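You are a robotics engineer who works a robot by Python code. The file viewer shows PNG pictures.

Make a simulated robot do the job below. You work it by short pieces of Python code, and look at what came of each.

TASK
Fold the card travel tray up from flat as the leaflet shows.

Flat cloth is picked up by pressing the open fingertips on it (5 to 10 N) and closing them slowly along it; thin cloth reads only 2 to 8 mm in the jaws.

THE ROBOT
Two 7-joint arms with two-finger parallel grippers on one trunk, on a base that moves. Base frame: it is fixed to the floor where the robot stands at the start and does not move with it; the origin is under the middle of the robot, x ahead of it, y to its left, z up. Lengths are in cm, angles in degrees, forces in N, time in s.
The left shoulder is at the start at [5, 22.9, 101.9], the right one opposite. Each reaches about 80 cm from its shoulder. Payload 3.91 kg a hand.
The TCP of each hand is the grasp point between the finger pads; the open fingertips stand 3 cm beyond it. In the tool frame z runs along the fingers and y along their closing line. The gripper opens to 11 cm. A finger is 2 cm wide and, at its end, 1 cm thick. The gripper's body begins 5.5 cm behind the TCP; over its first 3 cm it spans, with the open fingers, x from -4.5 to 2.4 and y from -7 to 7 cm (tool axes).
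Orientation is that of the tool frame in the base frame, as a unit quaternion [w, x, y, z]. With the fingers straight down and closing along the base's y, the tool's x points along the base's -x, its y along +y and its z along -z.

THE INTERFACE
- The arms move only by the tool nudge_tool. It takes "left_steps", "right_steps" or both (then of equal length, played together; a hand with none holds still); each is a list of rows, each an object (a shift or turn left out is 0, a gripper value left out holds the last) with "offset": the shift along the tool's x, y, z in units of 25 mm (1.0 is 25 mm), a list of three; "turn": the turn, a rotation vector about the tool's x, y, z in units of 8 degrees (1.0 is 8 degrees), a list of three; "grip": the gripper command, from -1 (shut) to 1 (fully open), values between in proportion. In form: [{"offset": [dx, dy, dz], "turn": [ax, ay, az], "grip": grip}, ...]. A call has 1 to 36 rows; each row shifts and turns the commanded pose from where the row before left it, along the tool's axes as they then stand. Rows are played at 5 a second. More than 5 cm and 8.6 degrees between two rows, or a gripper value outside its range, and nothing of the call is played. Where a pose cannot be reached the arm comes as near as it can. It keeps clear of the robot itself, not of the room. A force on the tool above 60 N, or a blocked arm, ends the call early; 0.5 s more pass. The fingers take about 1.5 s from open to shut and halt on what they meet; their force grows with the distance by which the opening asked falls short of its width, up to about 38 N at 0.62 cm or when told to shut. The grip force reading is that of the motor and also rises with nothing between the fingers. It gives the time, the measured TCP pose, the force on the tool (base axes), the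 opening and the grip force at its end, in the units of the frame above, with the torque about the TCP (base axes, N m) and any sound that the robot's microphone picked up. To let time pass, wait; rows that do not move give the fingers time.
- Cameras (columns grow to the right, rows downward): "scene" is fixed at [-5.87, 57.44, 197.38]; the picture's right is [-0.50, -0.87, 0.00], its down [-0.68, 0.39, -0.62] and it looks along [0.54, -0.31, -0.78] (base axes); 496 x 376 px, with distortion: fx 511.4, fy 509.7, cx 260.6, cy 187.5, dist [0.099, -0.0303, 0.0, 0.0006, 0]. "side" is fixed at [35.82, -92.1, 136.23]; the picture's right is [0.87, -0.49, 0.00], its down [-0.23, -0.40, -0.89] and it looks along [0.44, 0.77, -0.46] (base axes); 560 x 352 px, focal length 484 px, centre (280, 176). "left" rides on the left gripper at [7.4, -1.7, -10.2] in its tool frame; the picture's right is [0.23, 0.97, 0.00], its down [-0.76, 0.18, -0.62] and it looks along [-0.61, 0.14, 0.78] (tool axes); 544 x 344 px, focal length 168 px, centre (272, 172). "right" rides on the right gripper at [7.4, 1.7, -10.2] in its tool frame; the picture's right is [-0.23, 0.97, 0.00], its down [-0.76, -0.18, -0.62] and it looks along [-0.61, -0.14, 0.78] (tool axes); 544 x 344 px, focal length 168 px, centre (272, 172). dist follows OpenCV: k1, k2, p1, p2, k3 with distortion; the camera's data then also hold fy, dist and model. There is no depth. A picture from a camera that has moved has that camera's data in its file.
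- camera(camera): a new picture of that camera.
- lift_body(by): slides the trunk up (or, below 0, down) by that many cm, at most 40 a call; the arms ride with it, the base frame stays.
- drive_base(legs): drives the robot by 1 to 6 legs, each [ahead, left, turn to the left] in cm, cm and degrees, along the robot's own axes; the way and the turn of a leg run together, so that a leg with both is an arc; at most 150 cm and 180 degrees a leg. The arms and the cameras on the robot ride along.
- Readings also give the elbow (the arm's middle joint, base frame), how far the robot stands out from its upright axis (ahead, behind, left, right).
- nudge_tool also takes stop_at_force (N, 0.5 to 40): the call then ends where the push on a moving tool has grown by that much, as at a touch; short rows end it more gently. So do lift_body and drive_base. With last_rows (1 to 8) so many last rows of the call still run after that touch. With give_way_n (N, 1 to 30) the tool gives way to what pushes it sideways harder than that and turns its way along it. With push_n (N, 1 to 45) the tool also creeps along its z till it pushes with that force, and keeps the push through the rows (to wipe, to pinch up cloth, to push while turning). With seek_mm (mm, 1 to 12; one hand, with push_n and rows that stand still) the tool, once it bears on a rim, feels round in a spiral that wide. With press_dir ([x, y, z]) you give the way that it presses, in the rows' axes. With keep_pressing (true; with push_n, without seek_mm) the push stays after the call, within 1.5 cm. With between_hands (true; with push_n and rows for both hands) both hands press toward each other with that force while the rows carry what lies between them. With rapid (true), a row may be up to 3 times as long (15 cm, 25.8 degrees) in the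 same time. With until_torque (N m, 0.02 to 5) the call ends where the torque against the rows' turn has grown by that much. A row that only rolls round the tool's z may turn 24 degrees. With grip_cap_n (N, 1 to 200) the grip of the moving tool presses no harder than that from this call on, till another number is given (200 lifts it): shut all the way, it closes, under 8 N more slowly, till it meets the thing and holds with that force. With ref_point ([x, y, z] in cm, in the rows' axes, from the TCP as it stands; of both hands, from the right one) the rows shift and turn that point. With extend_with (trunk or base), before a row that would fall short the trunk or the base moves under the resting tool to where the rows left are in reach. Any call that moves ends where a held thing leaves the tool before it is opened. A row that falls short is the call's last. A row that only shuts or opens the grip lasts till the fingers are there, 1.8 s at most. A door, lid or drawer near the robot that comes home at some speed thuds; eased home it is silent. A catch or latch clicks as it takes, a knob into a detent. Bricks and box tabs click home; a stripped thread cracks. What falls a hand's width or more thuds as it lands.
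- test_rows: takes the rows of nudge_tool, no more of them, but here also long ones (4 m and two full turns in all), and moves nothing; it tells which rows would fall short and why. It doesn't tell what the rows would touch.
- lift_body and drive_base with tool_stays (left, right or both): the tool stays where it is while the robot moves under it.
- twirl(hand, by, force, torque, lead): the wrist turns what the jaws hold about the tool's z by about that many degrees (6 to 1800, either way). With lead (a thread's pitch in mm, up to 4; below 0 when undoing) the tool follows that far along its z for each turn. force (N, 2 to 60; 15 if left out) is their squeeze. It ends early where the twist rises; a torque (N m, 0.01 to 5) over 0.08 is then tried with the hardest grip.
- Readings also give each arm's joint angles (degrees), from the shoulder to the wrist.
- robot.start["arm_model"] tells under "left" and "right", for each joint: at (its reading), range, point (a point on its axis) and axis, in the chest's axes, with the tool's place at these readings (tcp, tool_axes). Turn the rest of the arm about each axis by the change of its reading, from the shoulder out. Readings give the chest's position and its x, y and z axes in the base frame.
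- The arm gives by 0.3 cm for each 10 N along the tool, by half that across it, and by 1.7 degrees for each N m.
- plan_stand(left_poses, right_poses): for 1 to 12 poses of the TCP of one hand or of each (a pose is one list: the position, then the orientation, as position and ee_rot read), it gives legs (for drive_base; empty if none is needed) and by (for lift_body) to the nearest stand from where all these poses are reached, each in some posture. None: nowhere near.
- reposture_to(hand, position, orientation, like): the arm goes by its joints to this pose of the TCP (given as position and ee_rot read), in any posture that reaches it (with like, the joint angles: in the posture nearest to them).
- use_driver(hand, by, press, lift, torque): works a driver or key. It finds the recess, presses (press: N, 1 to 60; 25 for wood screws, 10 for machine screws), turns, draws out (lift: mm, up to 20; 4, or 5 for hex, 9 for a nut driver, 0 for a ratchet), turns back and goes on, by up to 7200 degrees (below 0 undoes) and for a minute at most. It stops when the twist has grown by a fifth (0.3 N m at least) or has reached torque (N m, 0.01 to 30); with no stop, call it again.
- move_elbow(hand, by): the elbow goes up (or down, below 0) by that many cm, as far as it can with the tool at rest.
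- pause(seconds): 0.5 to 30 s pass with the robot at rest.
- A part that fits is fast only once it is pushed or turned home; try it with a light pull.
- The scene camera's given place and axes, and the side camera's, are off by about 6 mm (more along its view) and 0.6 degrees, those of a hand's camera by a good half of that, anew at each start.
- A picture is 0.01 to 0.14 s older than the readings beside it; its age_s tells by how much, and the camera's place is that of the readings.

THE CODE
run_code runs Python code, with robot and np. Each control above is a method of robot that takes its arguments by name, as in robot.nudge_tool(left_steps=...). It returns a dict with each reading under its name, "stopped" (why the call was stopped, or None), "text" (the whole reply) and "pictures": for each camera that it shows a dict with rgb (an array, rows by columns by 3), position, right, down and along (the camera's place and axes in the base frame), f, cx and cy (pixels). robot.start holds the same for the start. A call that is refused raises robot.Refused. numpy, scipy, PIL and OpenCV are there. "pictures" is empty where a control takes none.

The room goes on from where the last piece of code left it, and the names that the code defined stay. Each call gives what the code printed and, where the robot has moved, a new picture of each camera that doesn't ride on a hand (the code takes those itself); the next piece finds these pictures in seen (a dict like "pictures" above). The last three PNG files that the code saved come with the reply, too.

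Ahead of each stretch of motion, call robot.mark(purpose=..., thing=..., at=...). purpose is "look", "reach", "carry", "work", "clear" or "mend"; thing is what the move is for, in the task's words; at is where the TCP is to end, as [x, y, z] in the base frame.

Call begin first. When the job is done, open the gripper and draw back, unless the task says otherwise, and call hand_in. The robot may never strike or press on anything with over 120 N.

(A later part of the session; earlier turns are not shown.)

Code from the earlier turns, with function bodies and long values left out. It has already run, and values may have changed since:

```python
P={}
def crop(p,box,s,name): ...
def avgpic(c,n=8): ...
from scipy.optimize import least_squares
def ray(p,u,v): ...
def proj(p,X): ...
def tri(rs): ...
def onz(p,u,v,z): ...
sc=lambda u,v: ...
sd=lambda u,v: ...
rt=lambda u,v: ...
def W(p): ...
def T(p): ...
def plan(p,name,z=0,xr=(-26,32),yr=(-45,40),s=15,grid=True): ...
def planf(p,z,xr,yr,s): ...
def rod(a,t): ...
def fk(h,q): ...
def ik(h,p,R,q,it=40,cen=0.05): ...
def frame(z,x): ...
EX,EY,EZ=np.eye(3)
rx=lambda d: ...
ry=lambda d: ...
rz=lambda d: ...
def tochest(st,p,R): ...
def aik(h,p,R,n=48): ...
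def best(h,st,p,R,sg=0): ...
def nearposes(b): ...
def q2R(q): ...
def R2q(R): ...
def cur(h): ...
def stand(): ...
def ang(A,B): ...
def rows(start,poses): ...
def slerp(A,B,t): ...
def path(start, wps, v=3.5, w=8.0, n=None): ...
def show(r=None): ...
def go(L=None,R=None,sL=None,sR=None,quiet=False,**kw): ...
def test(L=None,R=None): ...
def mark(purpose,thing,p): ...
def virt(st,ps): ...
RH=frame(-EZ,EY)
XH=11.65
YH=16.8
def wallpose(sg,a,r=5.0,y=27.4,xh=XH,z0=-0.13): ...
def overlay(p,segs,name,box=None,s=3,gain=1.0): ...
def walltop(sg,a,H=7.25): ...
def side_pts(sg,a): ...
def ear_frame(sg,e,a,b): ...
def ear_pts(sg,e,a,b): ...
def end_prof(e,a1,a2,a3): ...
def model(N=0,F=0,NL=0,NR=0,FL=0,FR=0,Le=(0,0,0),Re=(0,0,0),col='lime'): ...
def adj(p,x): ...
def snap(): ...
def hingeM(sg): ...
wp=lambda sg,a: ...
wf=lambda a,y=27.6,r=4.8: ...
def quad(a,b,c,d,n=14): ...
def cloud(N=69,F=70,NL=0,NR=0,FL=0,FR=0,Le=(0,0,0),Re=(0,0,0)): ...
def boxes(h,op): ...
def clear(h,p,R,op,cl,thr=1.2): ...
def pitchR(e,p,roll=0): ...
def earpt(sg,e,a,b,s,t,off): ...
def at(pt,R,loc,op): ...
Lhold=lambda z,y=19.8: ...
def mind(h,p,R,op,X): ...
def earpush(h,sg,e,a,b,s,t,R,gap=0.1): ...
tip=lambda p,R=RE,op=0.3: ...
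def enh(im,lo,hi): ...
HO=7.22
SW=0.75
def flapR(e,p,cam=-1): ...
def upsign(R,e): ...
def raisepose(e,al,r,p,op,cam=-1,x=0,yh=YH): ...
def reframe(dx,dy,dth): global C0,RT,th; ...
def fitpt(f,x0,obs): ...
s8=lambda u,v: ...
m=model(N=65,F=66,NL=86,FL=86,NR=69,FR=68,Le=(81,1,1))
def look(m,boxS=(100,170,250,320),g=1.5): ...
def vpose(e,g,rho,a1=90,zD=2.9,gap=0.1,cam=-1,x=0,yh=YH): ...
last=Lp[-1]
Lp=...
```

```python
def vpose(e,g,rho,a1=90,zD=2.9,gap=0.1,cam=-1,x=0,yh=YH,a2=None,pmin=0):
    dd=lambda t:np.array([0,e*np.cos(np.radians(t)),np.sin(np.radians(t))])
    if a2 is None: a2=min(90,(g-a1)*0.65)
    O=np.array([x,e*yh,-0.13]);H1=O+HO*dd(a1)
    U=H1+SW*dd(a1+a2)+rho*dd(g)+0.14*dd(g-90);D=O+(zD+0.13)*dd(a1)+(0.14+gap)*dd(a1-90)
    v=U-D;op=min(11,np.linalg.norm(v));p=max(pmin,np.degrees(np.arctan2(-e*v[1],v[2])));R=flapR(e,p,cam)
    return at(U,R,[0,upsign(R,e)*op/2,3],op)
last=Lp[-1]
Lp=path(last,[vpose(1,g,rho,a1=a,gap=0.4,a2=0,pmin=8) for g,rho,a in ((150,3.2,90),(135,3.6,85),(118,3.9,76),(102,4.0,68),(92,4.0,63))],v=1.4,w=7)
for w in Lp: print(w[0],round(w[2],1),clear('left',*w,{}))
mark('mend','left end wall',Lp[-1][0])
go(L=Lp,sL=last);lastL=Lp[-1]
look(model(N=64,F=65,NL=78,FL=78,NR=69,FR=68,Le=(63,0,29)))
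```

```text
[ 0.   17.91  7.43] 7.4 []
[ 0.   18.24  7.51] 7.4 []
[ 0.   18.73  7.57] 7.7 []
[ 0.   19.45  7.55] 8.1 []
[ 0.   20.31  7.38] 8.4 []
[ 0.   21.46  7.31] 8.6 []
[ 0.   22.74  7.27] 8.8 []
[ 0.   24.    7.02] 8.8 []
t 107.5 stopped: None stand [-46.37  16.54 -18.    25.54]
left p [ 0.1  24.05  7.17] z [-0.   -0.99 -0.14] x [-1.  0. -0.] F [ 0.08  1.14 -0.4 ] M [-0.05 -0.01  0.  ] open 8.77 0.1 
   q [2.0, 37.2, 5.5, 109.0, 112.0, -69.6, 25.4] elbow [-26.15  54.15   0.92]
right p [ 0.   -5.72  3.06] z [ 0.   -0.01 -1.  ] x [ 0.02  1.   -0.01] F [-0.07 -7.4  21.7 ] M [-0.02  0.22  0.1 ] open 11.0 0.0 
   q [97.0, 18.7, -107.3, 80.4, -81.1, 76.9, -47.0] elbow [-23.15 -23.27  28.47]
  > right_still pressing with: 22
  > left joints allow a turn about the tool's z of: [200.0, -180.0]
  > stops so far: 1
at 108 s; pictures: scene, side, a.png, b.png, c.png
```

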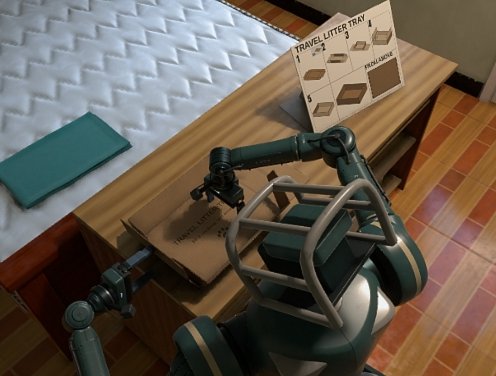

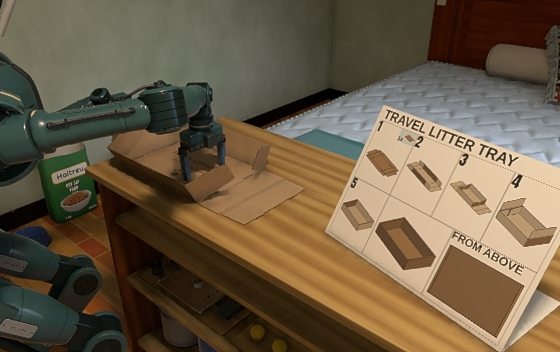

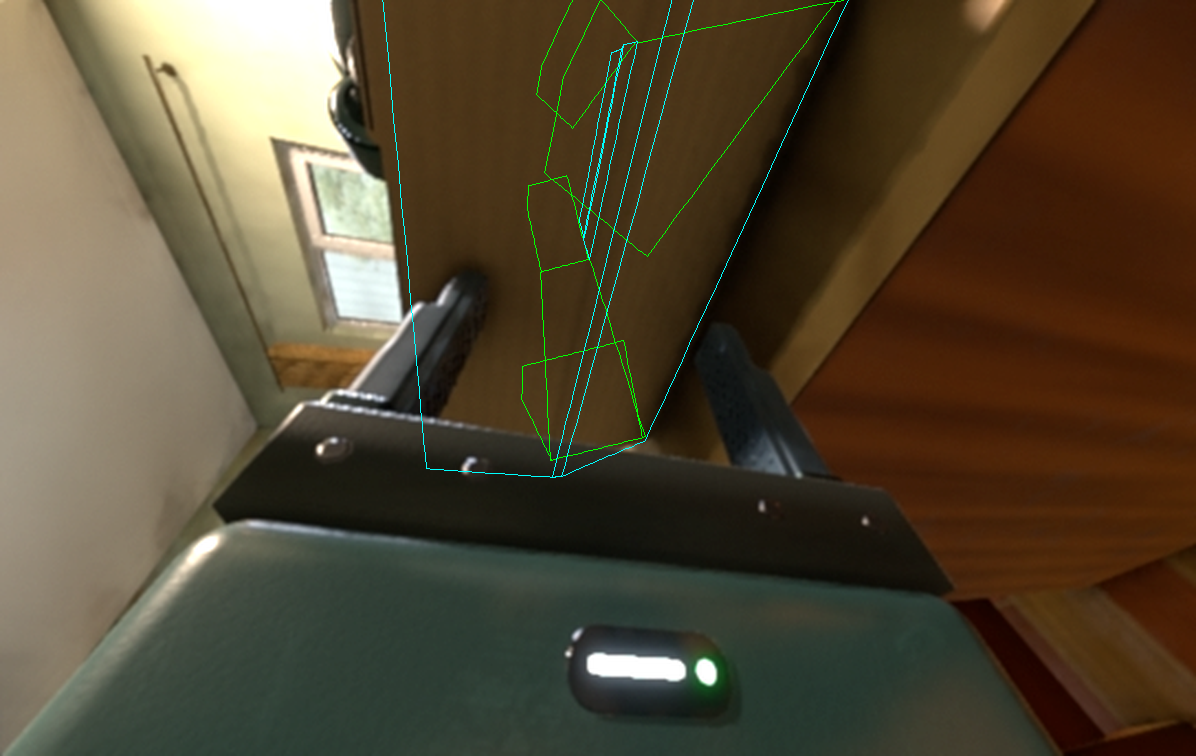

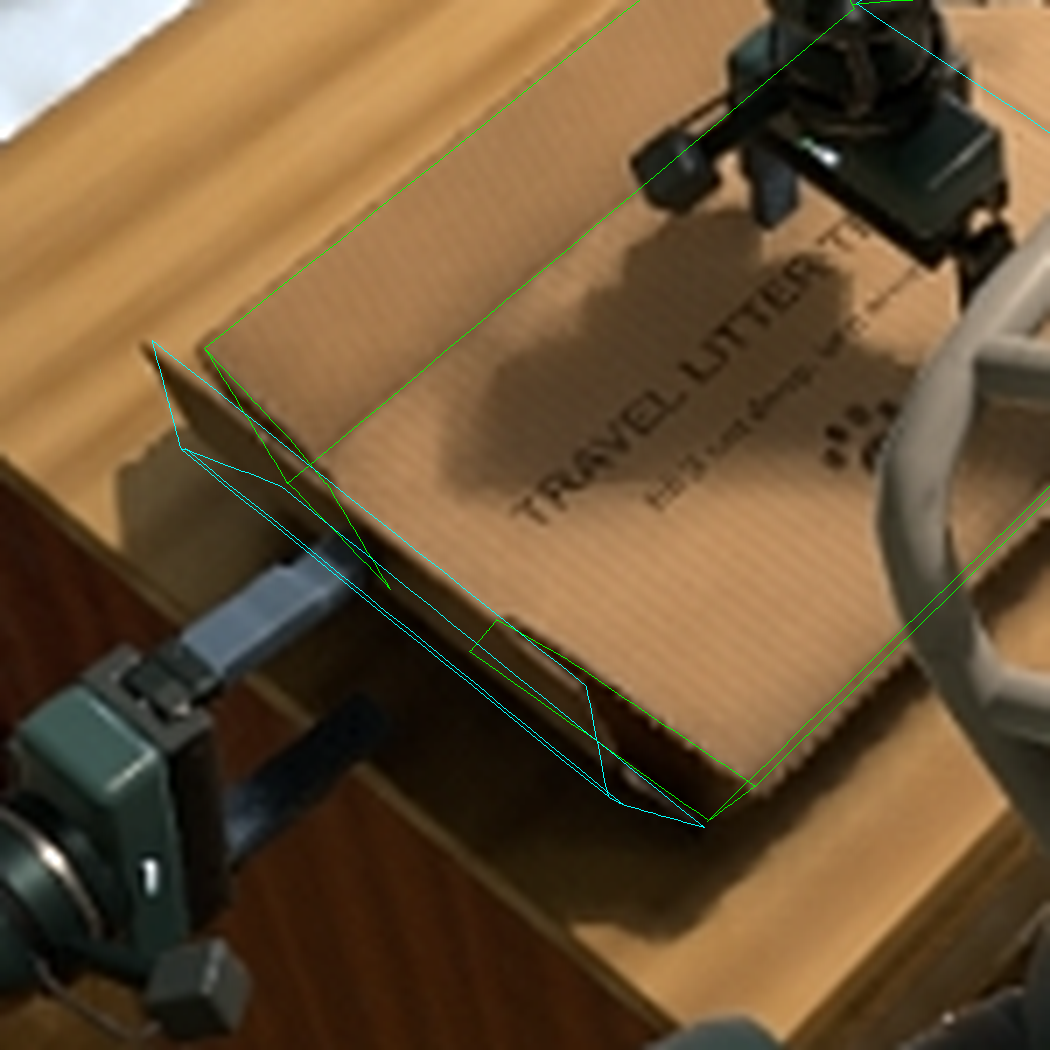

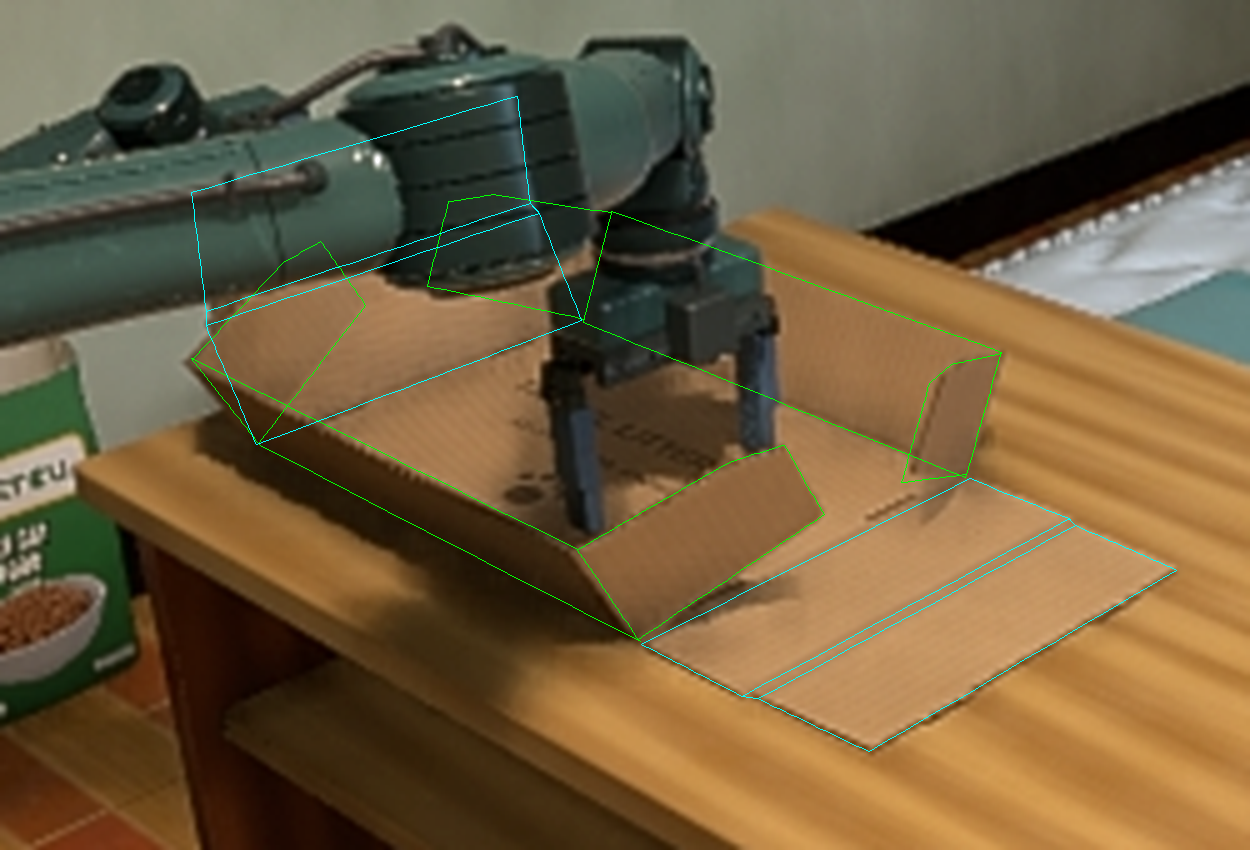

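```python
p,R=cur('right');sR=(p-[0,0,1.0],R)
Rp=[(*sR,11)]+path(sR,[(p+[0,0,2.5],R,11,2.0),tip([0,-10,8],RH,11),tip([0,-15.5,11.3],RH,11),(*tip([0,-20.2,11.2],RH,11),2.0)],v=3)
for w in Rp: print(w[0],clear('right',*w,cloud(N=63,F=64,NL=78,FL=78,NR=69,FR=66,Le=(63,0,29))))
Lp=path(lastL,[vpose(1,80,4.2,a1=57,gap=0.4,a2=0,pmin=8)],n=2)
mark('reach','right ears, to hold the side walls upright',Rp[-1][0])
go(Lp,Rp,sL=lastL,sR=sR);lastL=Lp[-1]
m=model(N=63,F=64,NL=74,FL=74,NR=69,FR=66,Le=(57,0,23));look(m);overlay(P['right'],m,'a.png',None,2.5,gain=1.5)
```

```text
[ 0.   -5.72  2.06] ['f+/floor -0.9', 'f-/floor -1.0']
[ 0.   -5.72  3.96] ['f+/floor 1.0', 'f-/floor 0.9']
[ 0.   -6.    5.91] []
[ 0.   -7.76  8.15] []
[ 0.   -9.52 10.39] []
[  0.   -11.78  12.07] []
[  0.   -14.22  13.53] []
[  0.   -16.4   14.28] []
[  0.   -18.3   14.24] []
[  0.  -20.2  14.2] []
t 109.9 stopped: None stand [-46.36  16.55 -18.    25.58]
left p [ 0.17 25.67  6.72] z [-0.   -0.99 -0.14] x [-1.  0.  0.] F [ 0.09 -0.03  1.2 ] M [-0.   -0.01 -0.02] open 9.09 0.1 
   q [0.3, 37.7, 7.8, 107.9, 113.8, -71.4, 23.4] elbow [-26.55  54.56   1.27]
right p [ -0.05 -20.08  13.74] z [-0.    0.01 -1.  ] x [-0.01  1.    0.01] F [-0.1  -0.28  0.6 ] M [ 0.01 -0.01  0.01] open 11.0 0.0 
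   q [105.2, 33.3, -102.0, 73.8, -76.3, 90.1, -69.0] elbow [-28.92 -29.33  31.92]
  > left joints allow a turn about the tool's z of: [200.0, -180.0]
  > right joints allow a turn about the tool's z of: [250.0, -100.0]
  > stops so far: 1
at 110 s; pictures: scene, side, b.png, c.png, a.png
```

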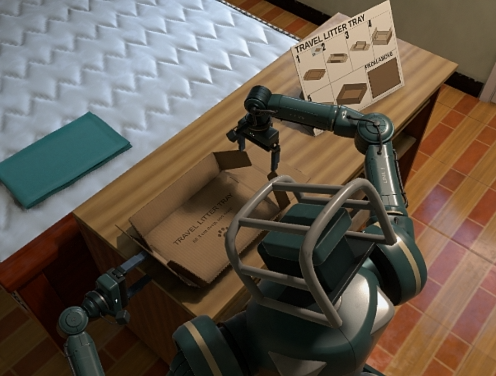

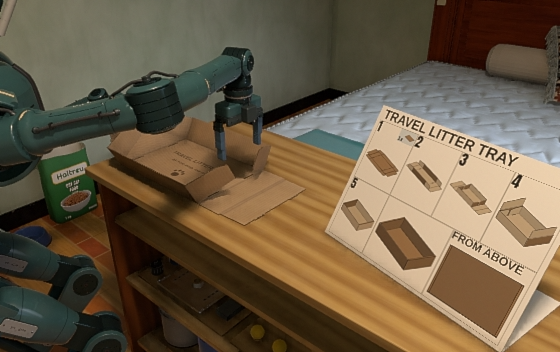

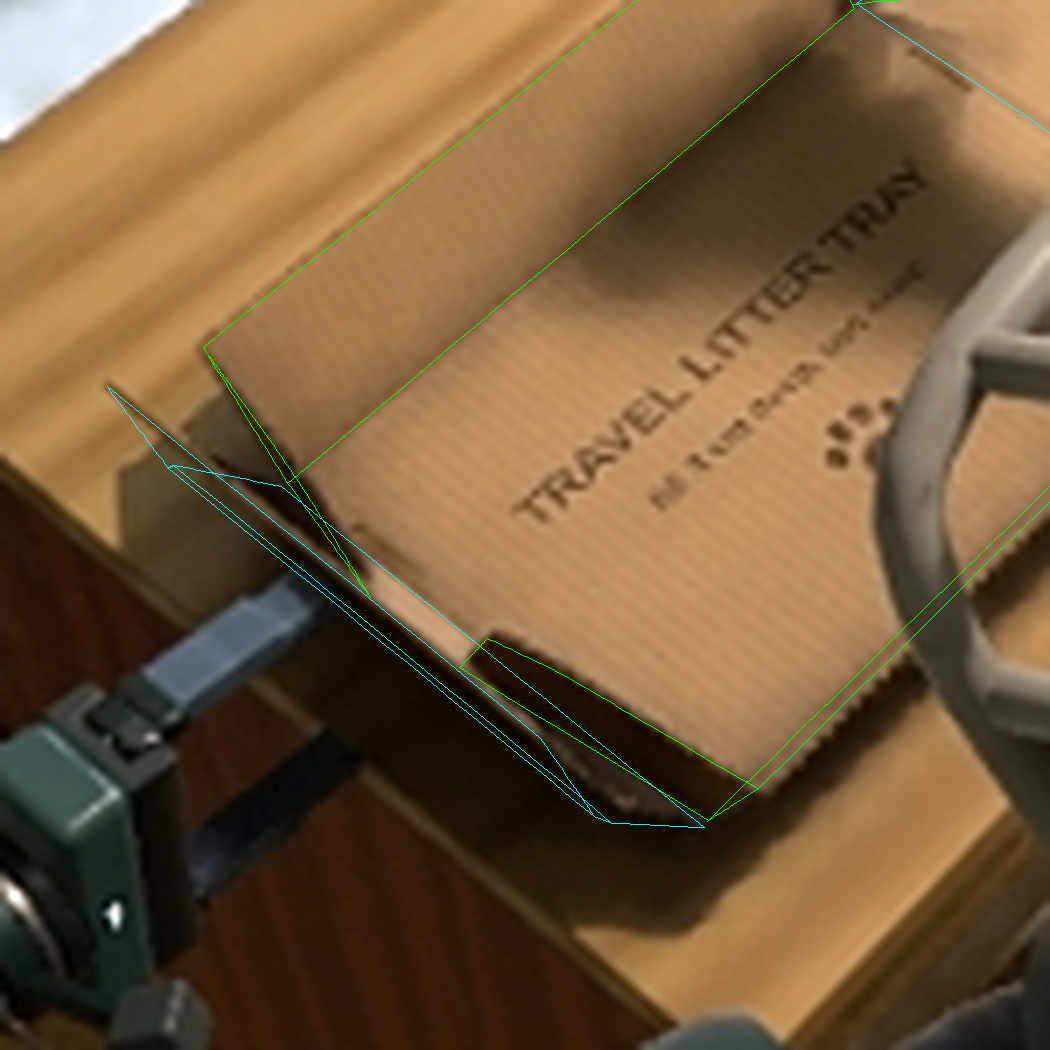

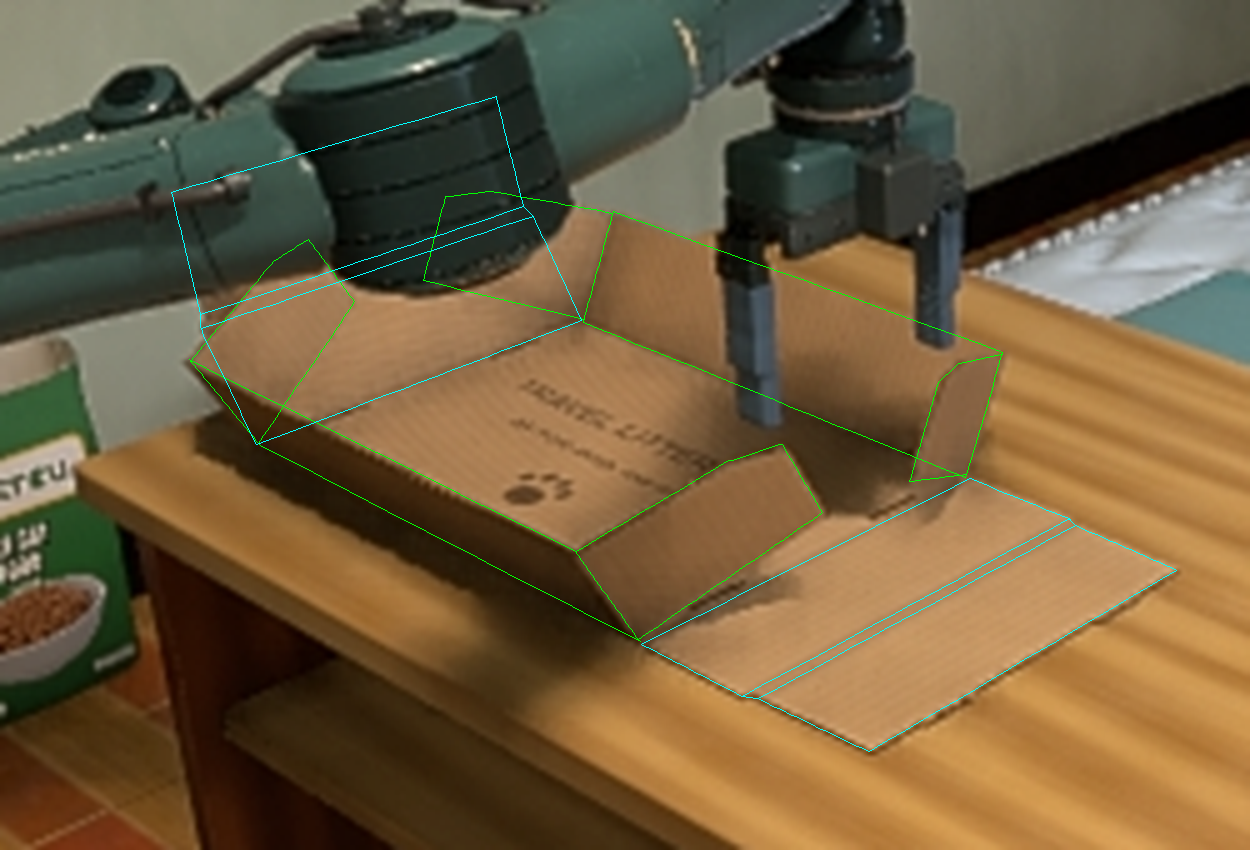

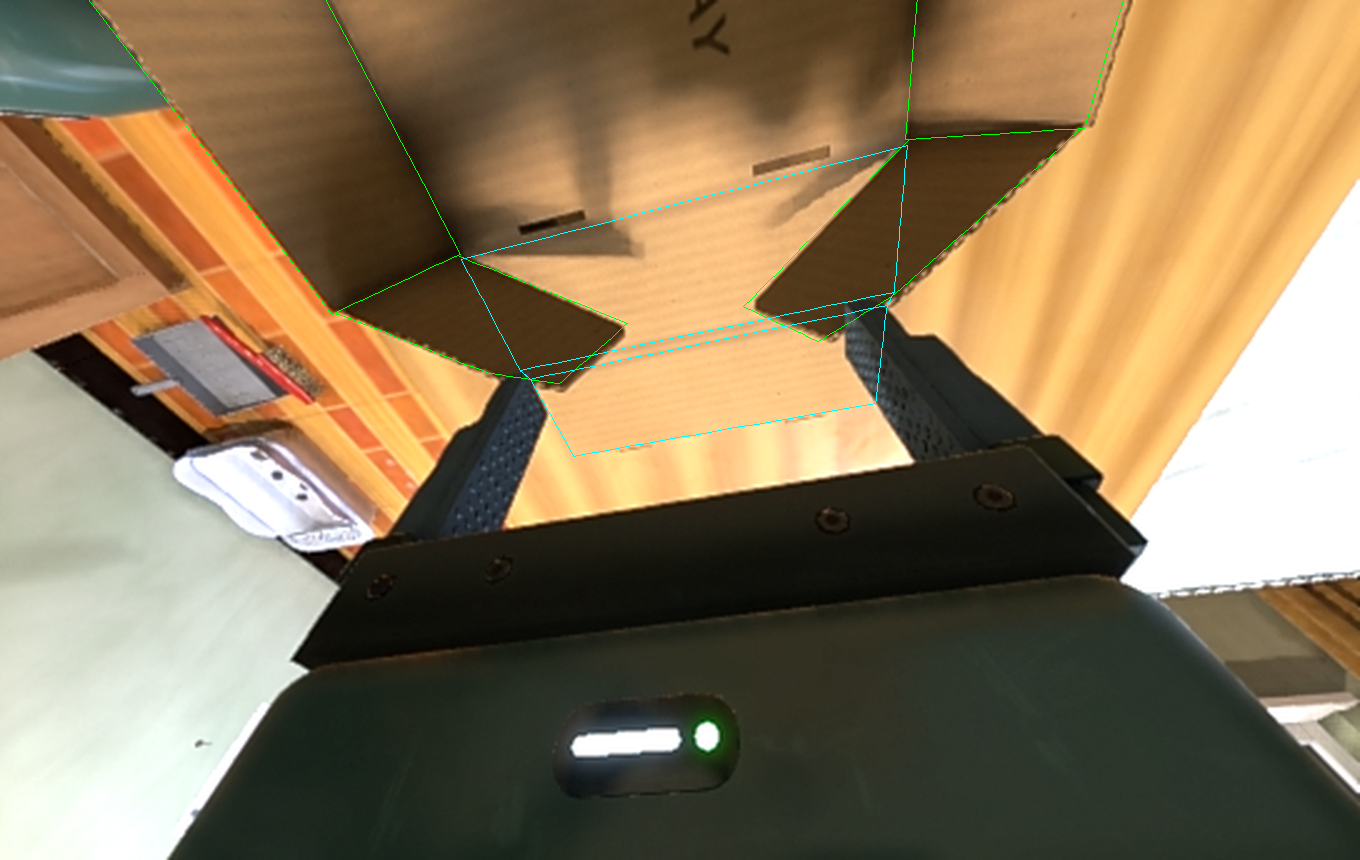

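```python
def earhold(a,lead=0.0):
    ar=np.radians(a);x=XH+5.88*np.cos(ar)-9.3*np.sin(ar);z=5.88*np.sin(ar)+9.3*np.cos(ar)-0.13+0.35*abs(np.tan(np.radians(a-68.5)))
    return tip([0,-20.55,z],RH,min(11,2*(x-0.45)-lead))
Rp=[tip([0,-20.5,10.1],RH,11),tip([0,-20.55,9.6],RH,11)]+[earhold(a,np.interp(a,[63,68,84,89],[0.2,0.35,0.35,0])) for a in np.linspace(63.5,89,12)]
for w in Rp: print(w[0],round(w[2],2))
mark('work','side walls: hold upright by the right ears',Rp[-1][0])
go(R=Rp+[Rp[-1]]*2,stop_at_force=12);lastR=Rp[-1]
m=model(N=89,F=89,NL=82,FL=82,NR=68,FR=66,Le=(57,0,23));look(m);overlay(P['right'],m,'a.png',None,2.5,gain=1.5)
```

```text
[  0.  -20.5  13.1] 11
[  0.   -20.55  12.6 ] 11
[  0.   -20.55  12.31] 10.79
[  0.   -20.55  12.06] 9.96
[  0.   -20.55  11.79] 9.17
[  0.   -20.55  11.53] 8.46
[  0.   -20.55  11.27] 7.77
[  0.   -20.55  10.99] 7.1
[  0.   -20.55  10.69] 6.46
[  0.   -20.55  10.38] 5.85
[  0.   -20.55  10.06] 5.26
[  0.   -20.55   9.73] 4.72
[  0.   -20.55   9.39] 4.35
[  0.   -20.55   9.04] 4.01
t 113.4 stopped: None stand [-46.37  16.54 -18.    25.54]
left p [ 0.13 25.67  6.72] z [-0.   -0.99 -0.14] x [-1.  0. -0.] F [ 0.49  0.78 -0.4 ] M [-0.04 -0.03  0.  ] open 9.09 0.1 
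   q [0.3, 37.7, 7.8, 107.9, 113.8, -71.4, 23.4] elbow [-26.89  54.46   1.13]
right p [  0.05 -20.81   9.46] z [-0. -0. -1.] x [ 0.01  1.   -0.  ] F [-0.66 -4.86 10.  ] M [-0.18  0.02 -0.05] open 3.81 0.0 
   q [102.3, 33.8, -104.9, 74.5, -78.3, 85.3, -68.6] elbow [-28.6  -29.56  30.48]
  > left_mean force: [0.09, 1.01, -0.09]
  > right_mean force: [1.15, -4.58, 10.21]
  > right joints allow a turn about the tool's z of: [250.0, -100.0]
  > stops so far: 1
at 113 s; pictures: scene, side, b.png, c.png, a.png
```

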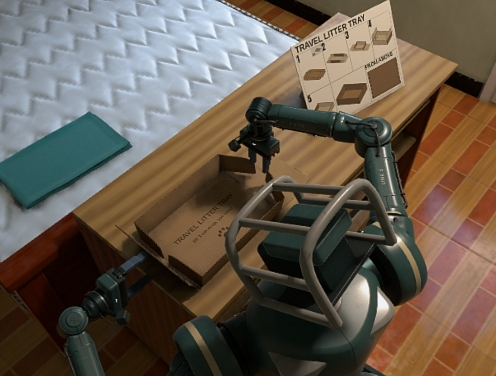

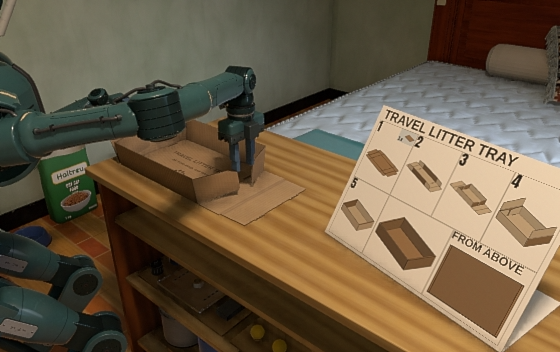

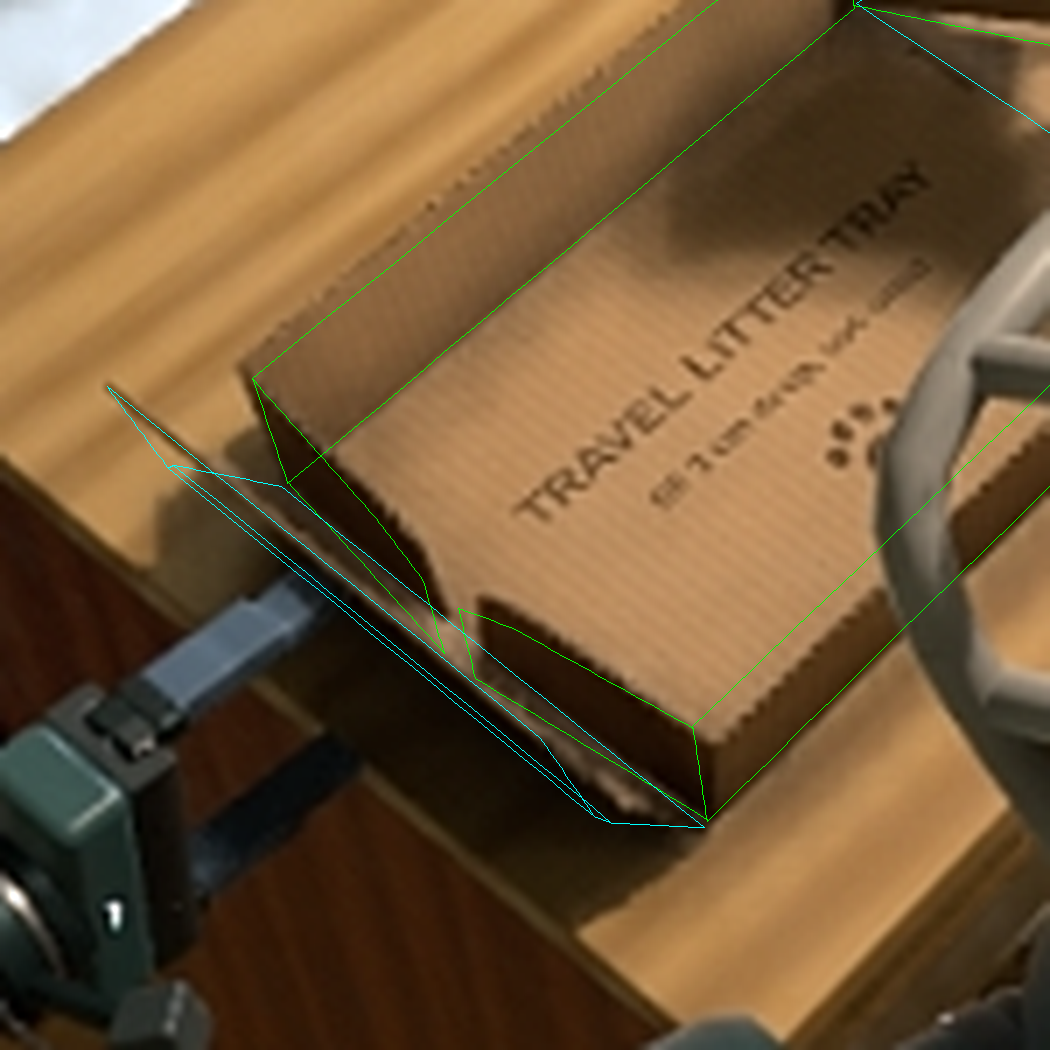

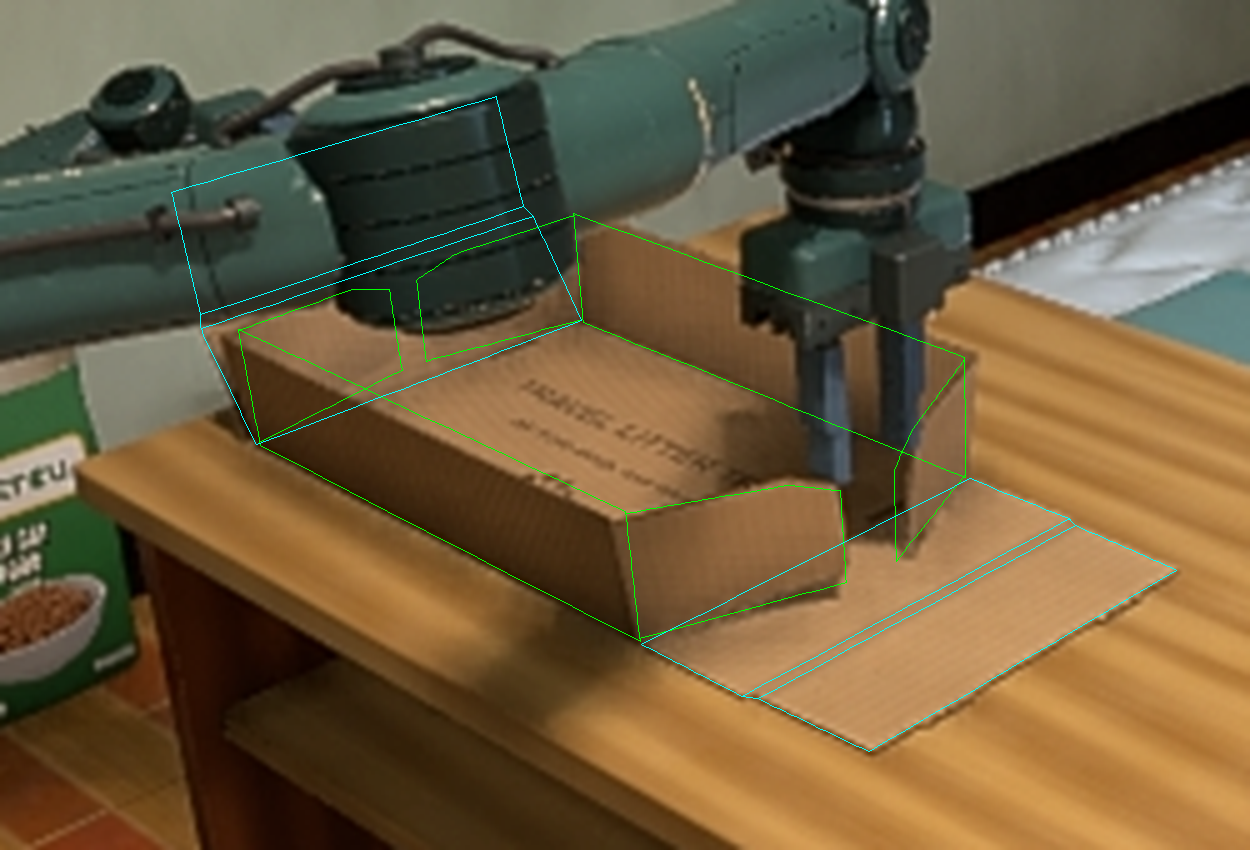

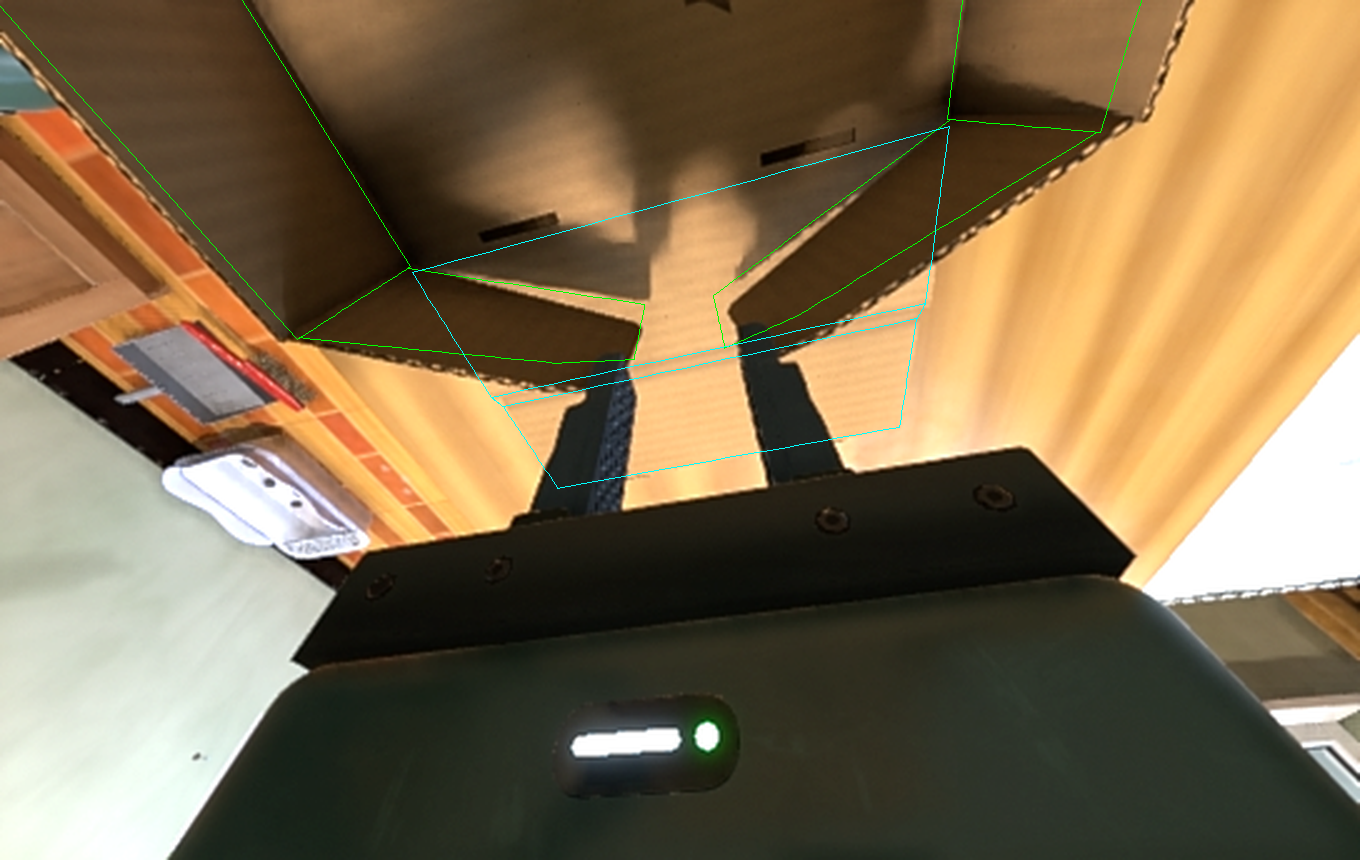

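```python
keys=[(90,4.3,65,0),(100,4.4,74,0),(110,4.5,83,0),(118,4.5,89,0),(130,4.5,90,5),(142,4.5,90,12),(154,4.5,90,20),(166,4.4,90,28),(178,4.3,90,36),(188,4.3,90,42)]
Lp=[vpose(1,g,rho,a1=a,gap=0.25,a2=a2,pmin=8) for g,rho,a,a2 in keys]
mark('work','left inner wall: roll over the ears',vpose(1,270,4.2)[0])
go(L=Lp+[Lp[-1]]*2,sL=lastL,stop_at_force=12);lastL=Lp[-1]
m=model(N=83,F=83,NL=92,FL=92,NR=61,FR=60,Le=(90,42,56));look(m)
```

```text
t 118.0 stopped: None stand [-46.36  16.55 -18.    25.54]
left p [ 0.12 16.66  7.76] z [ 0.   -0.64 -0.77] x [-1. -0. -0.] F [-0.48  1.65  4.3 ] M [-0.2  -0.02 -0.01] open 6.7 0.9 
   q [37.4, 42.3, -28.1, 115.6, 78.9, -84.2, 66.5] elbow [-13.74  51.35   7.85]
right p [ -0.01 -20.58   9.17] z [-0. -0. -1.] x [ 0.  1. -0.] F [ 1.08 -1.44  3.5 ] M [-0.06  0.02 -0.03] open 3.93 0.0 
   q [102.1, 33.7, -105.0, 74.8, -78.3, 85.0, -68.3] elbow [-28.26 -29.64  30.53]
  > left_mean force: [-0.78, 1.37, 3.82]
  > right_mean force: [0.88, -0.75, 4.55]
  > left joints allow a turn about the tool's z of: [240.0, -110.0]
  > stops so far: 1
at 118 s; pictures: scene, side, a.png, b.png, c.png
```

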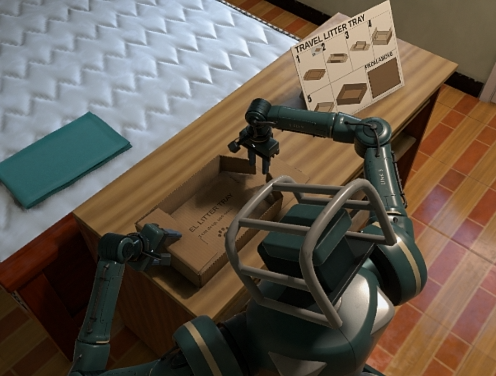

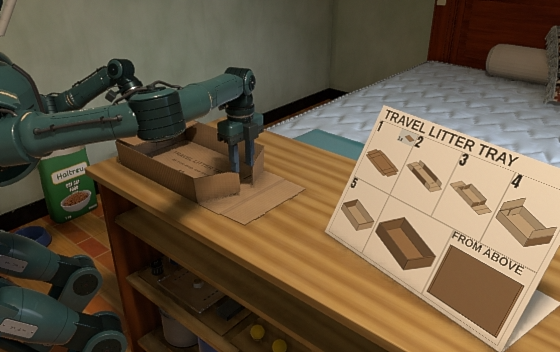

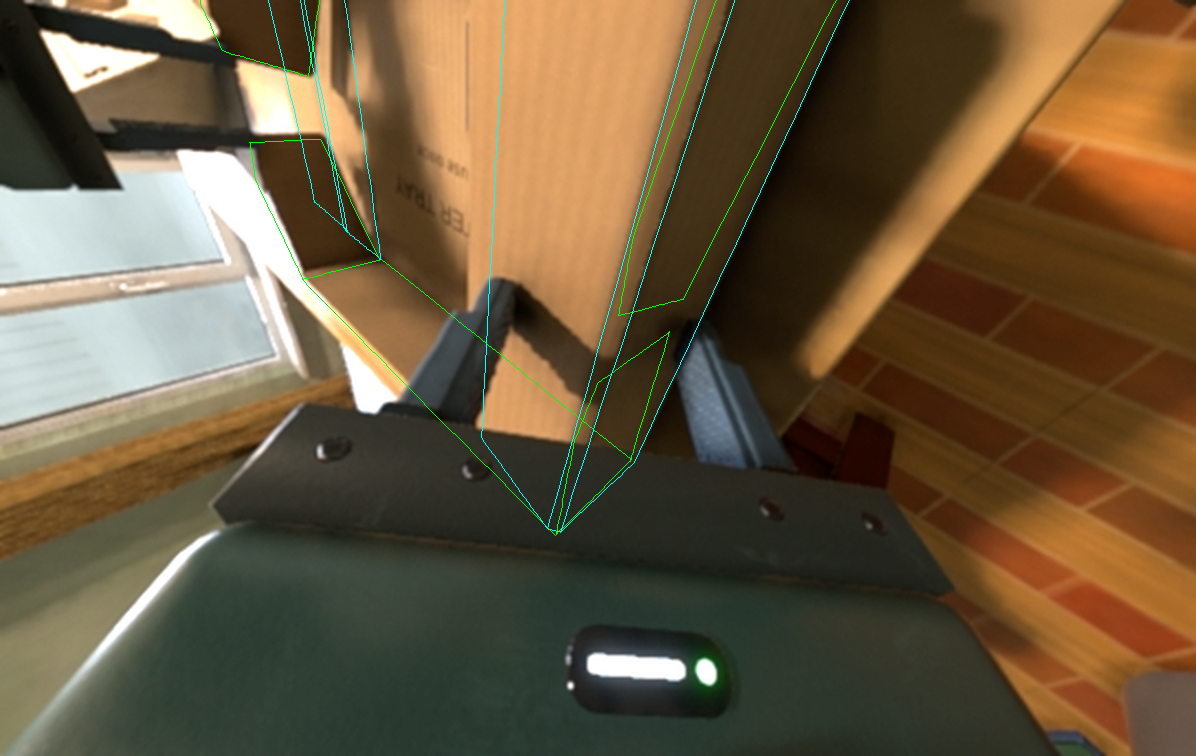

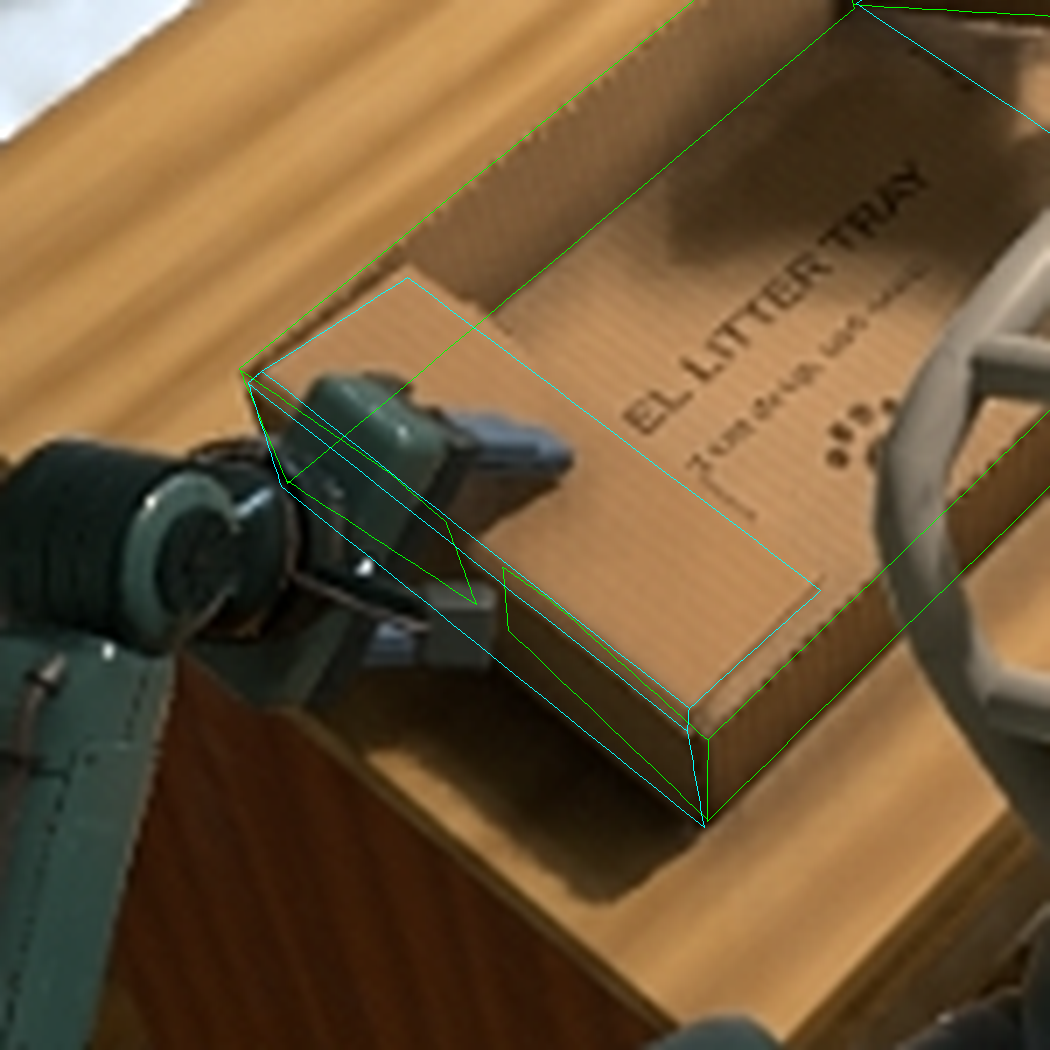

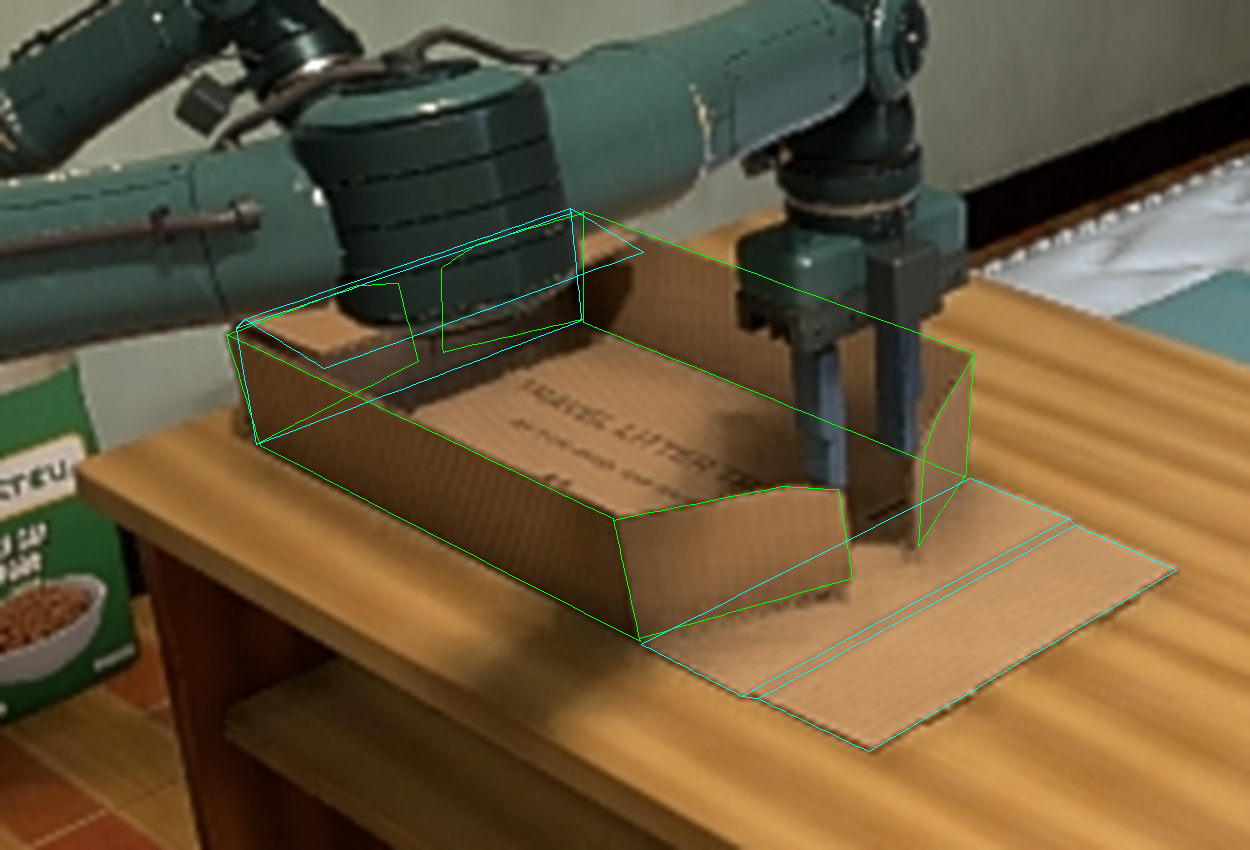

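```python
keys=[(198,48),(208,54),(218,60),(228,65),(238,68),(246,68)]
Lp=[vpose(1,g,4.4,gap=0.15,a2=a2) for g,a2 in keys]
go(L=Lp+[Lp[-1]]*2,sL=lastL,stop_at_force=12);lastL=Lp[-1]
m=model(N=86,F=86,NL=90,FL=90,NR=62,FR=61,Le=(90,68,86));look(m)
```

```text
t 120.0 stopped: None stand [-46.36  16.55 -18.    25.56]
left p [ 0.23 16.29  6.37] z [ 0.   -0.17 -0.99] x [-1. -0. -0.] F [-0.86  1.15  5.1 ] M [0.1  0.03 0.  ] open 3.02 6.2 
   q [60.2, 36.5, -52.8, 108.2, 73.5, -104.2, 78.8] elbow [-7.84 46.13 13.68]
right p [  0.02 -20.53   9.16] z [-0. -0. -1.] x [ 0.  1. -0.] F [0.04 0.41 1.5 ] M [-0.01  0.01  0.02] open 3.94 0.0 
   q [101.9, 33.7, -105.1, 74.8, -78.2, 84.9, -68.3] elbow [-28.26 -29.64  30.53]
  > left_mean force: [-0.79, -0.59, 3.22]
  > right_mean force: [-0.15, -0.44, 2.21]
  > left joints allow a turn about the tool's z of: [250.0, -90.0]
  > stops so far: 1
at 120 s; pictures: scene, side, a.png, b.png, c.png
```

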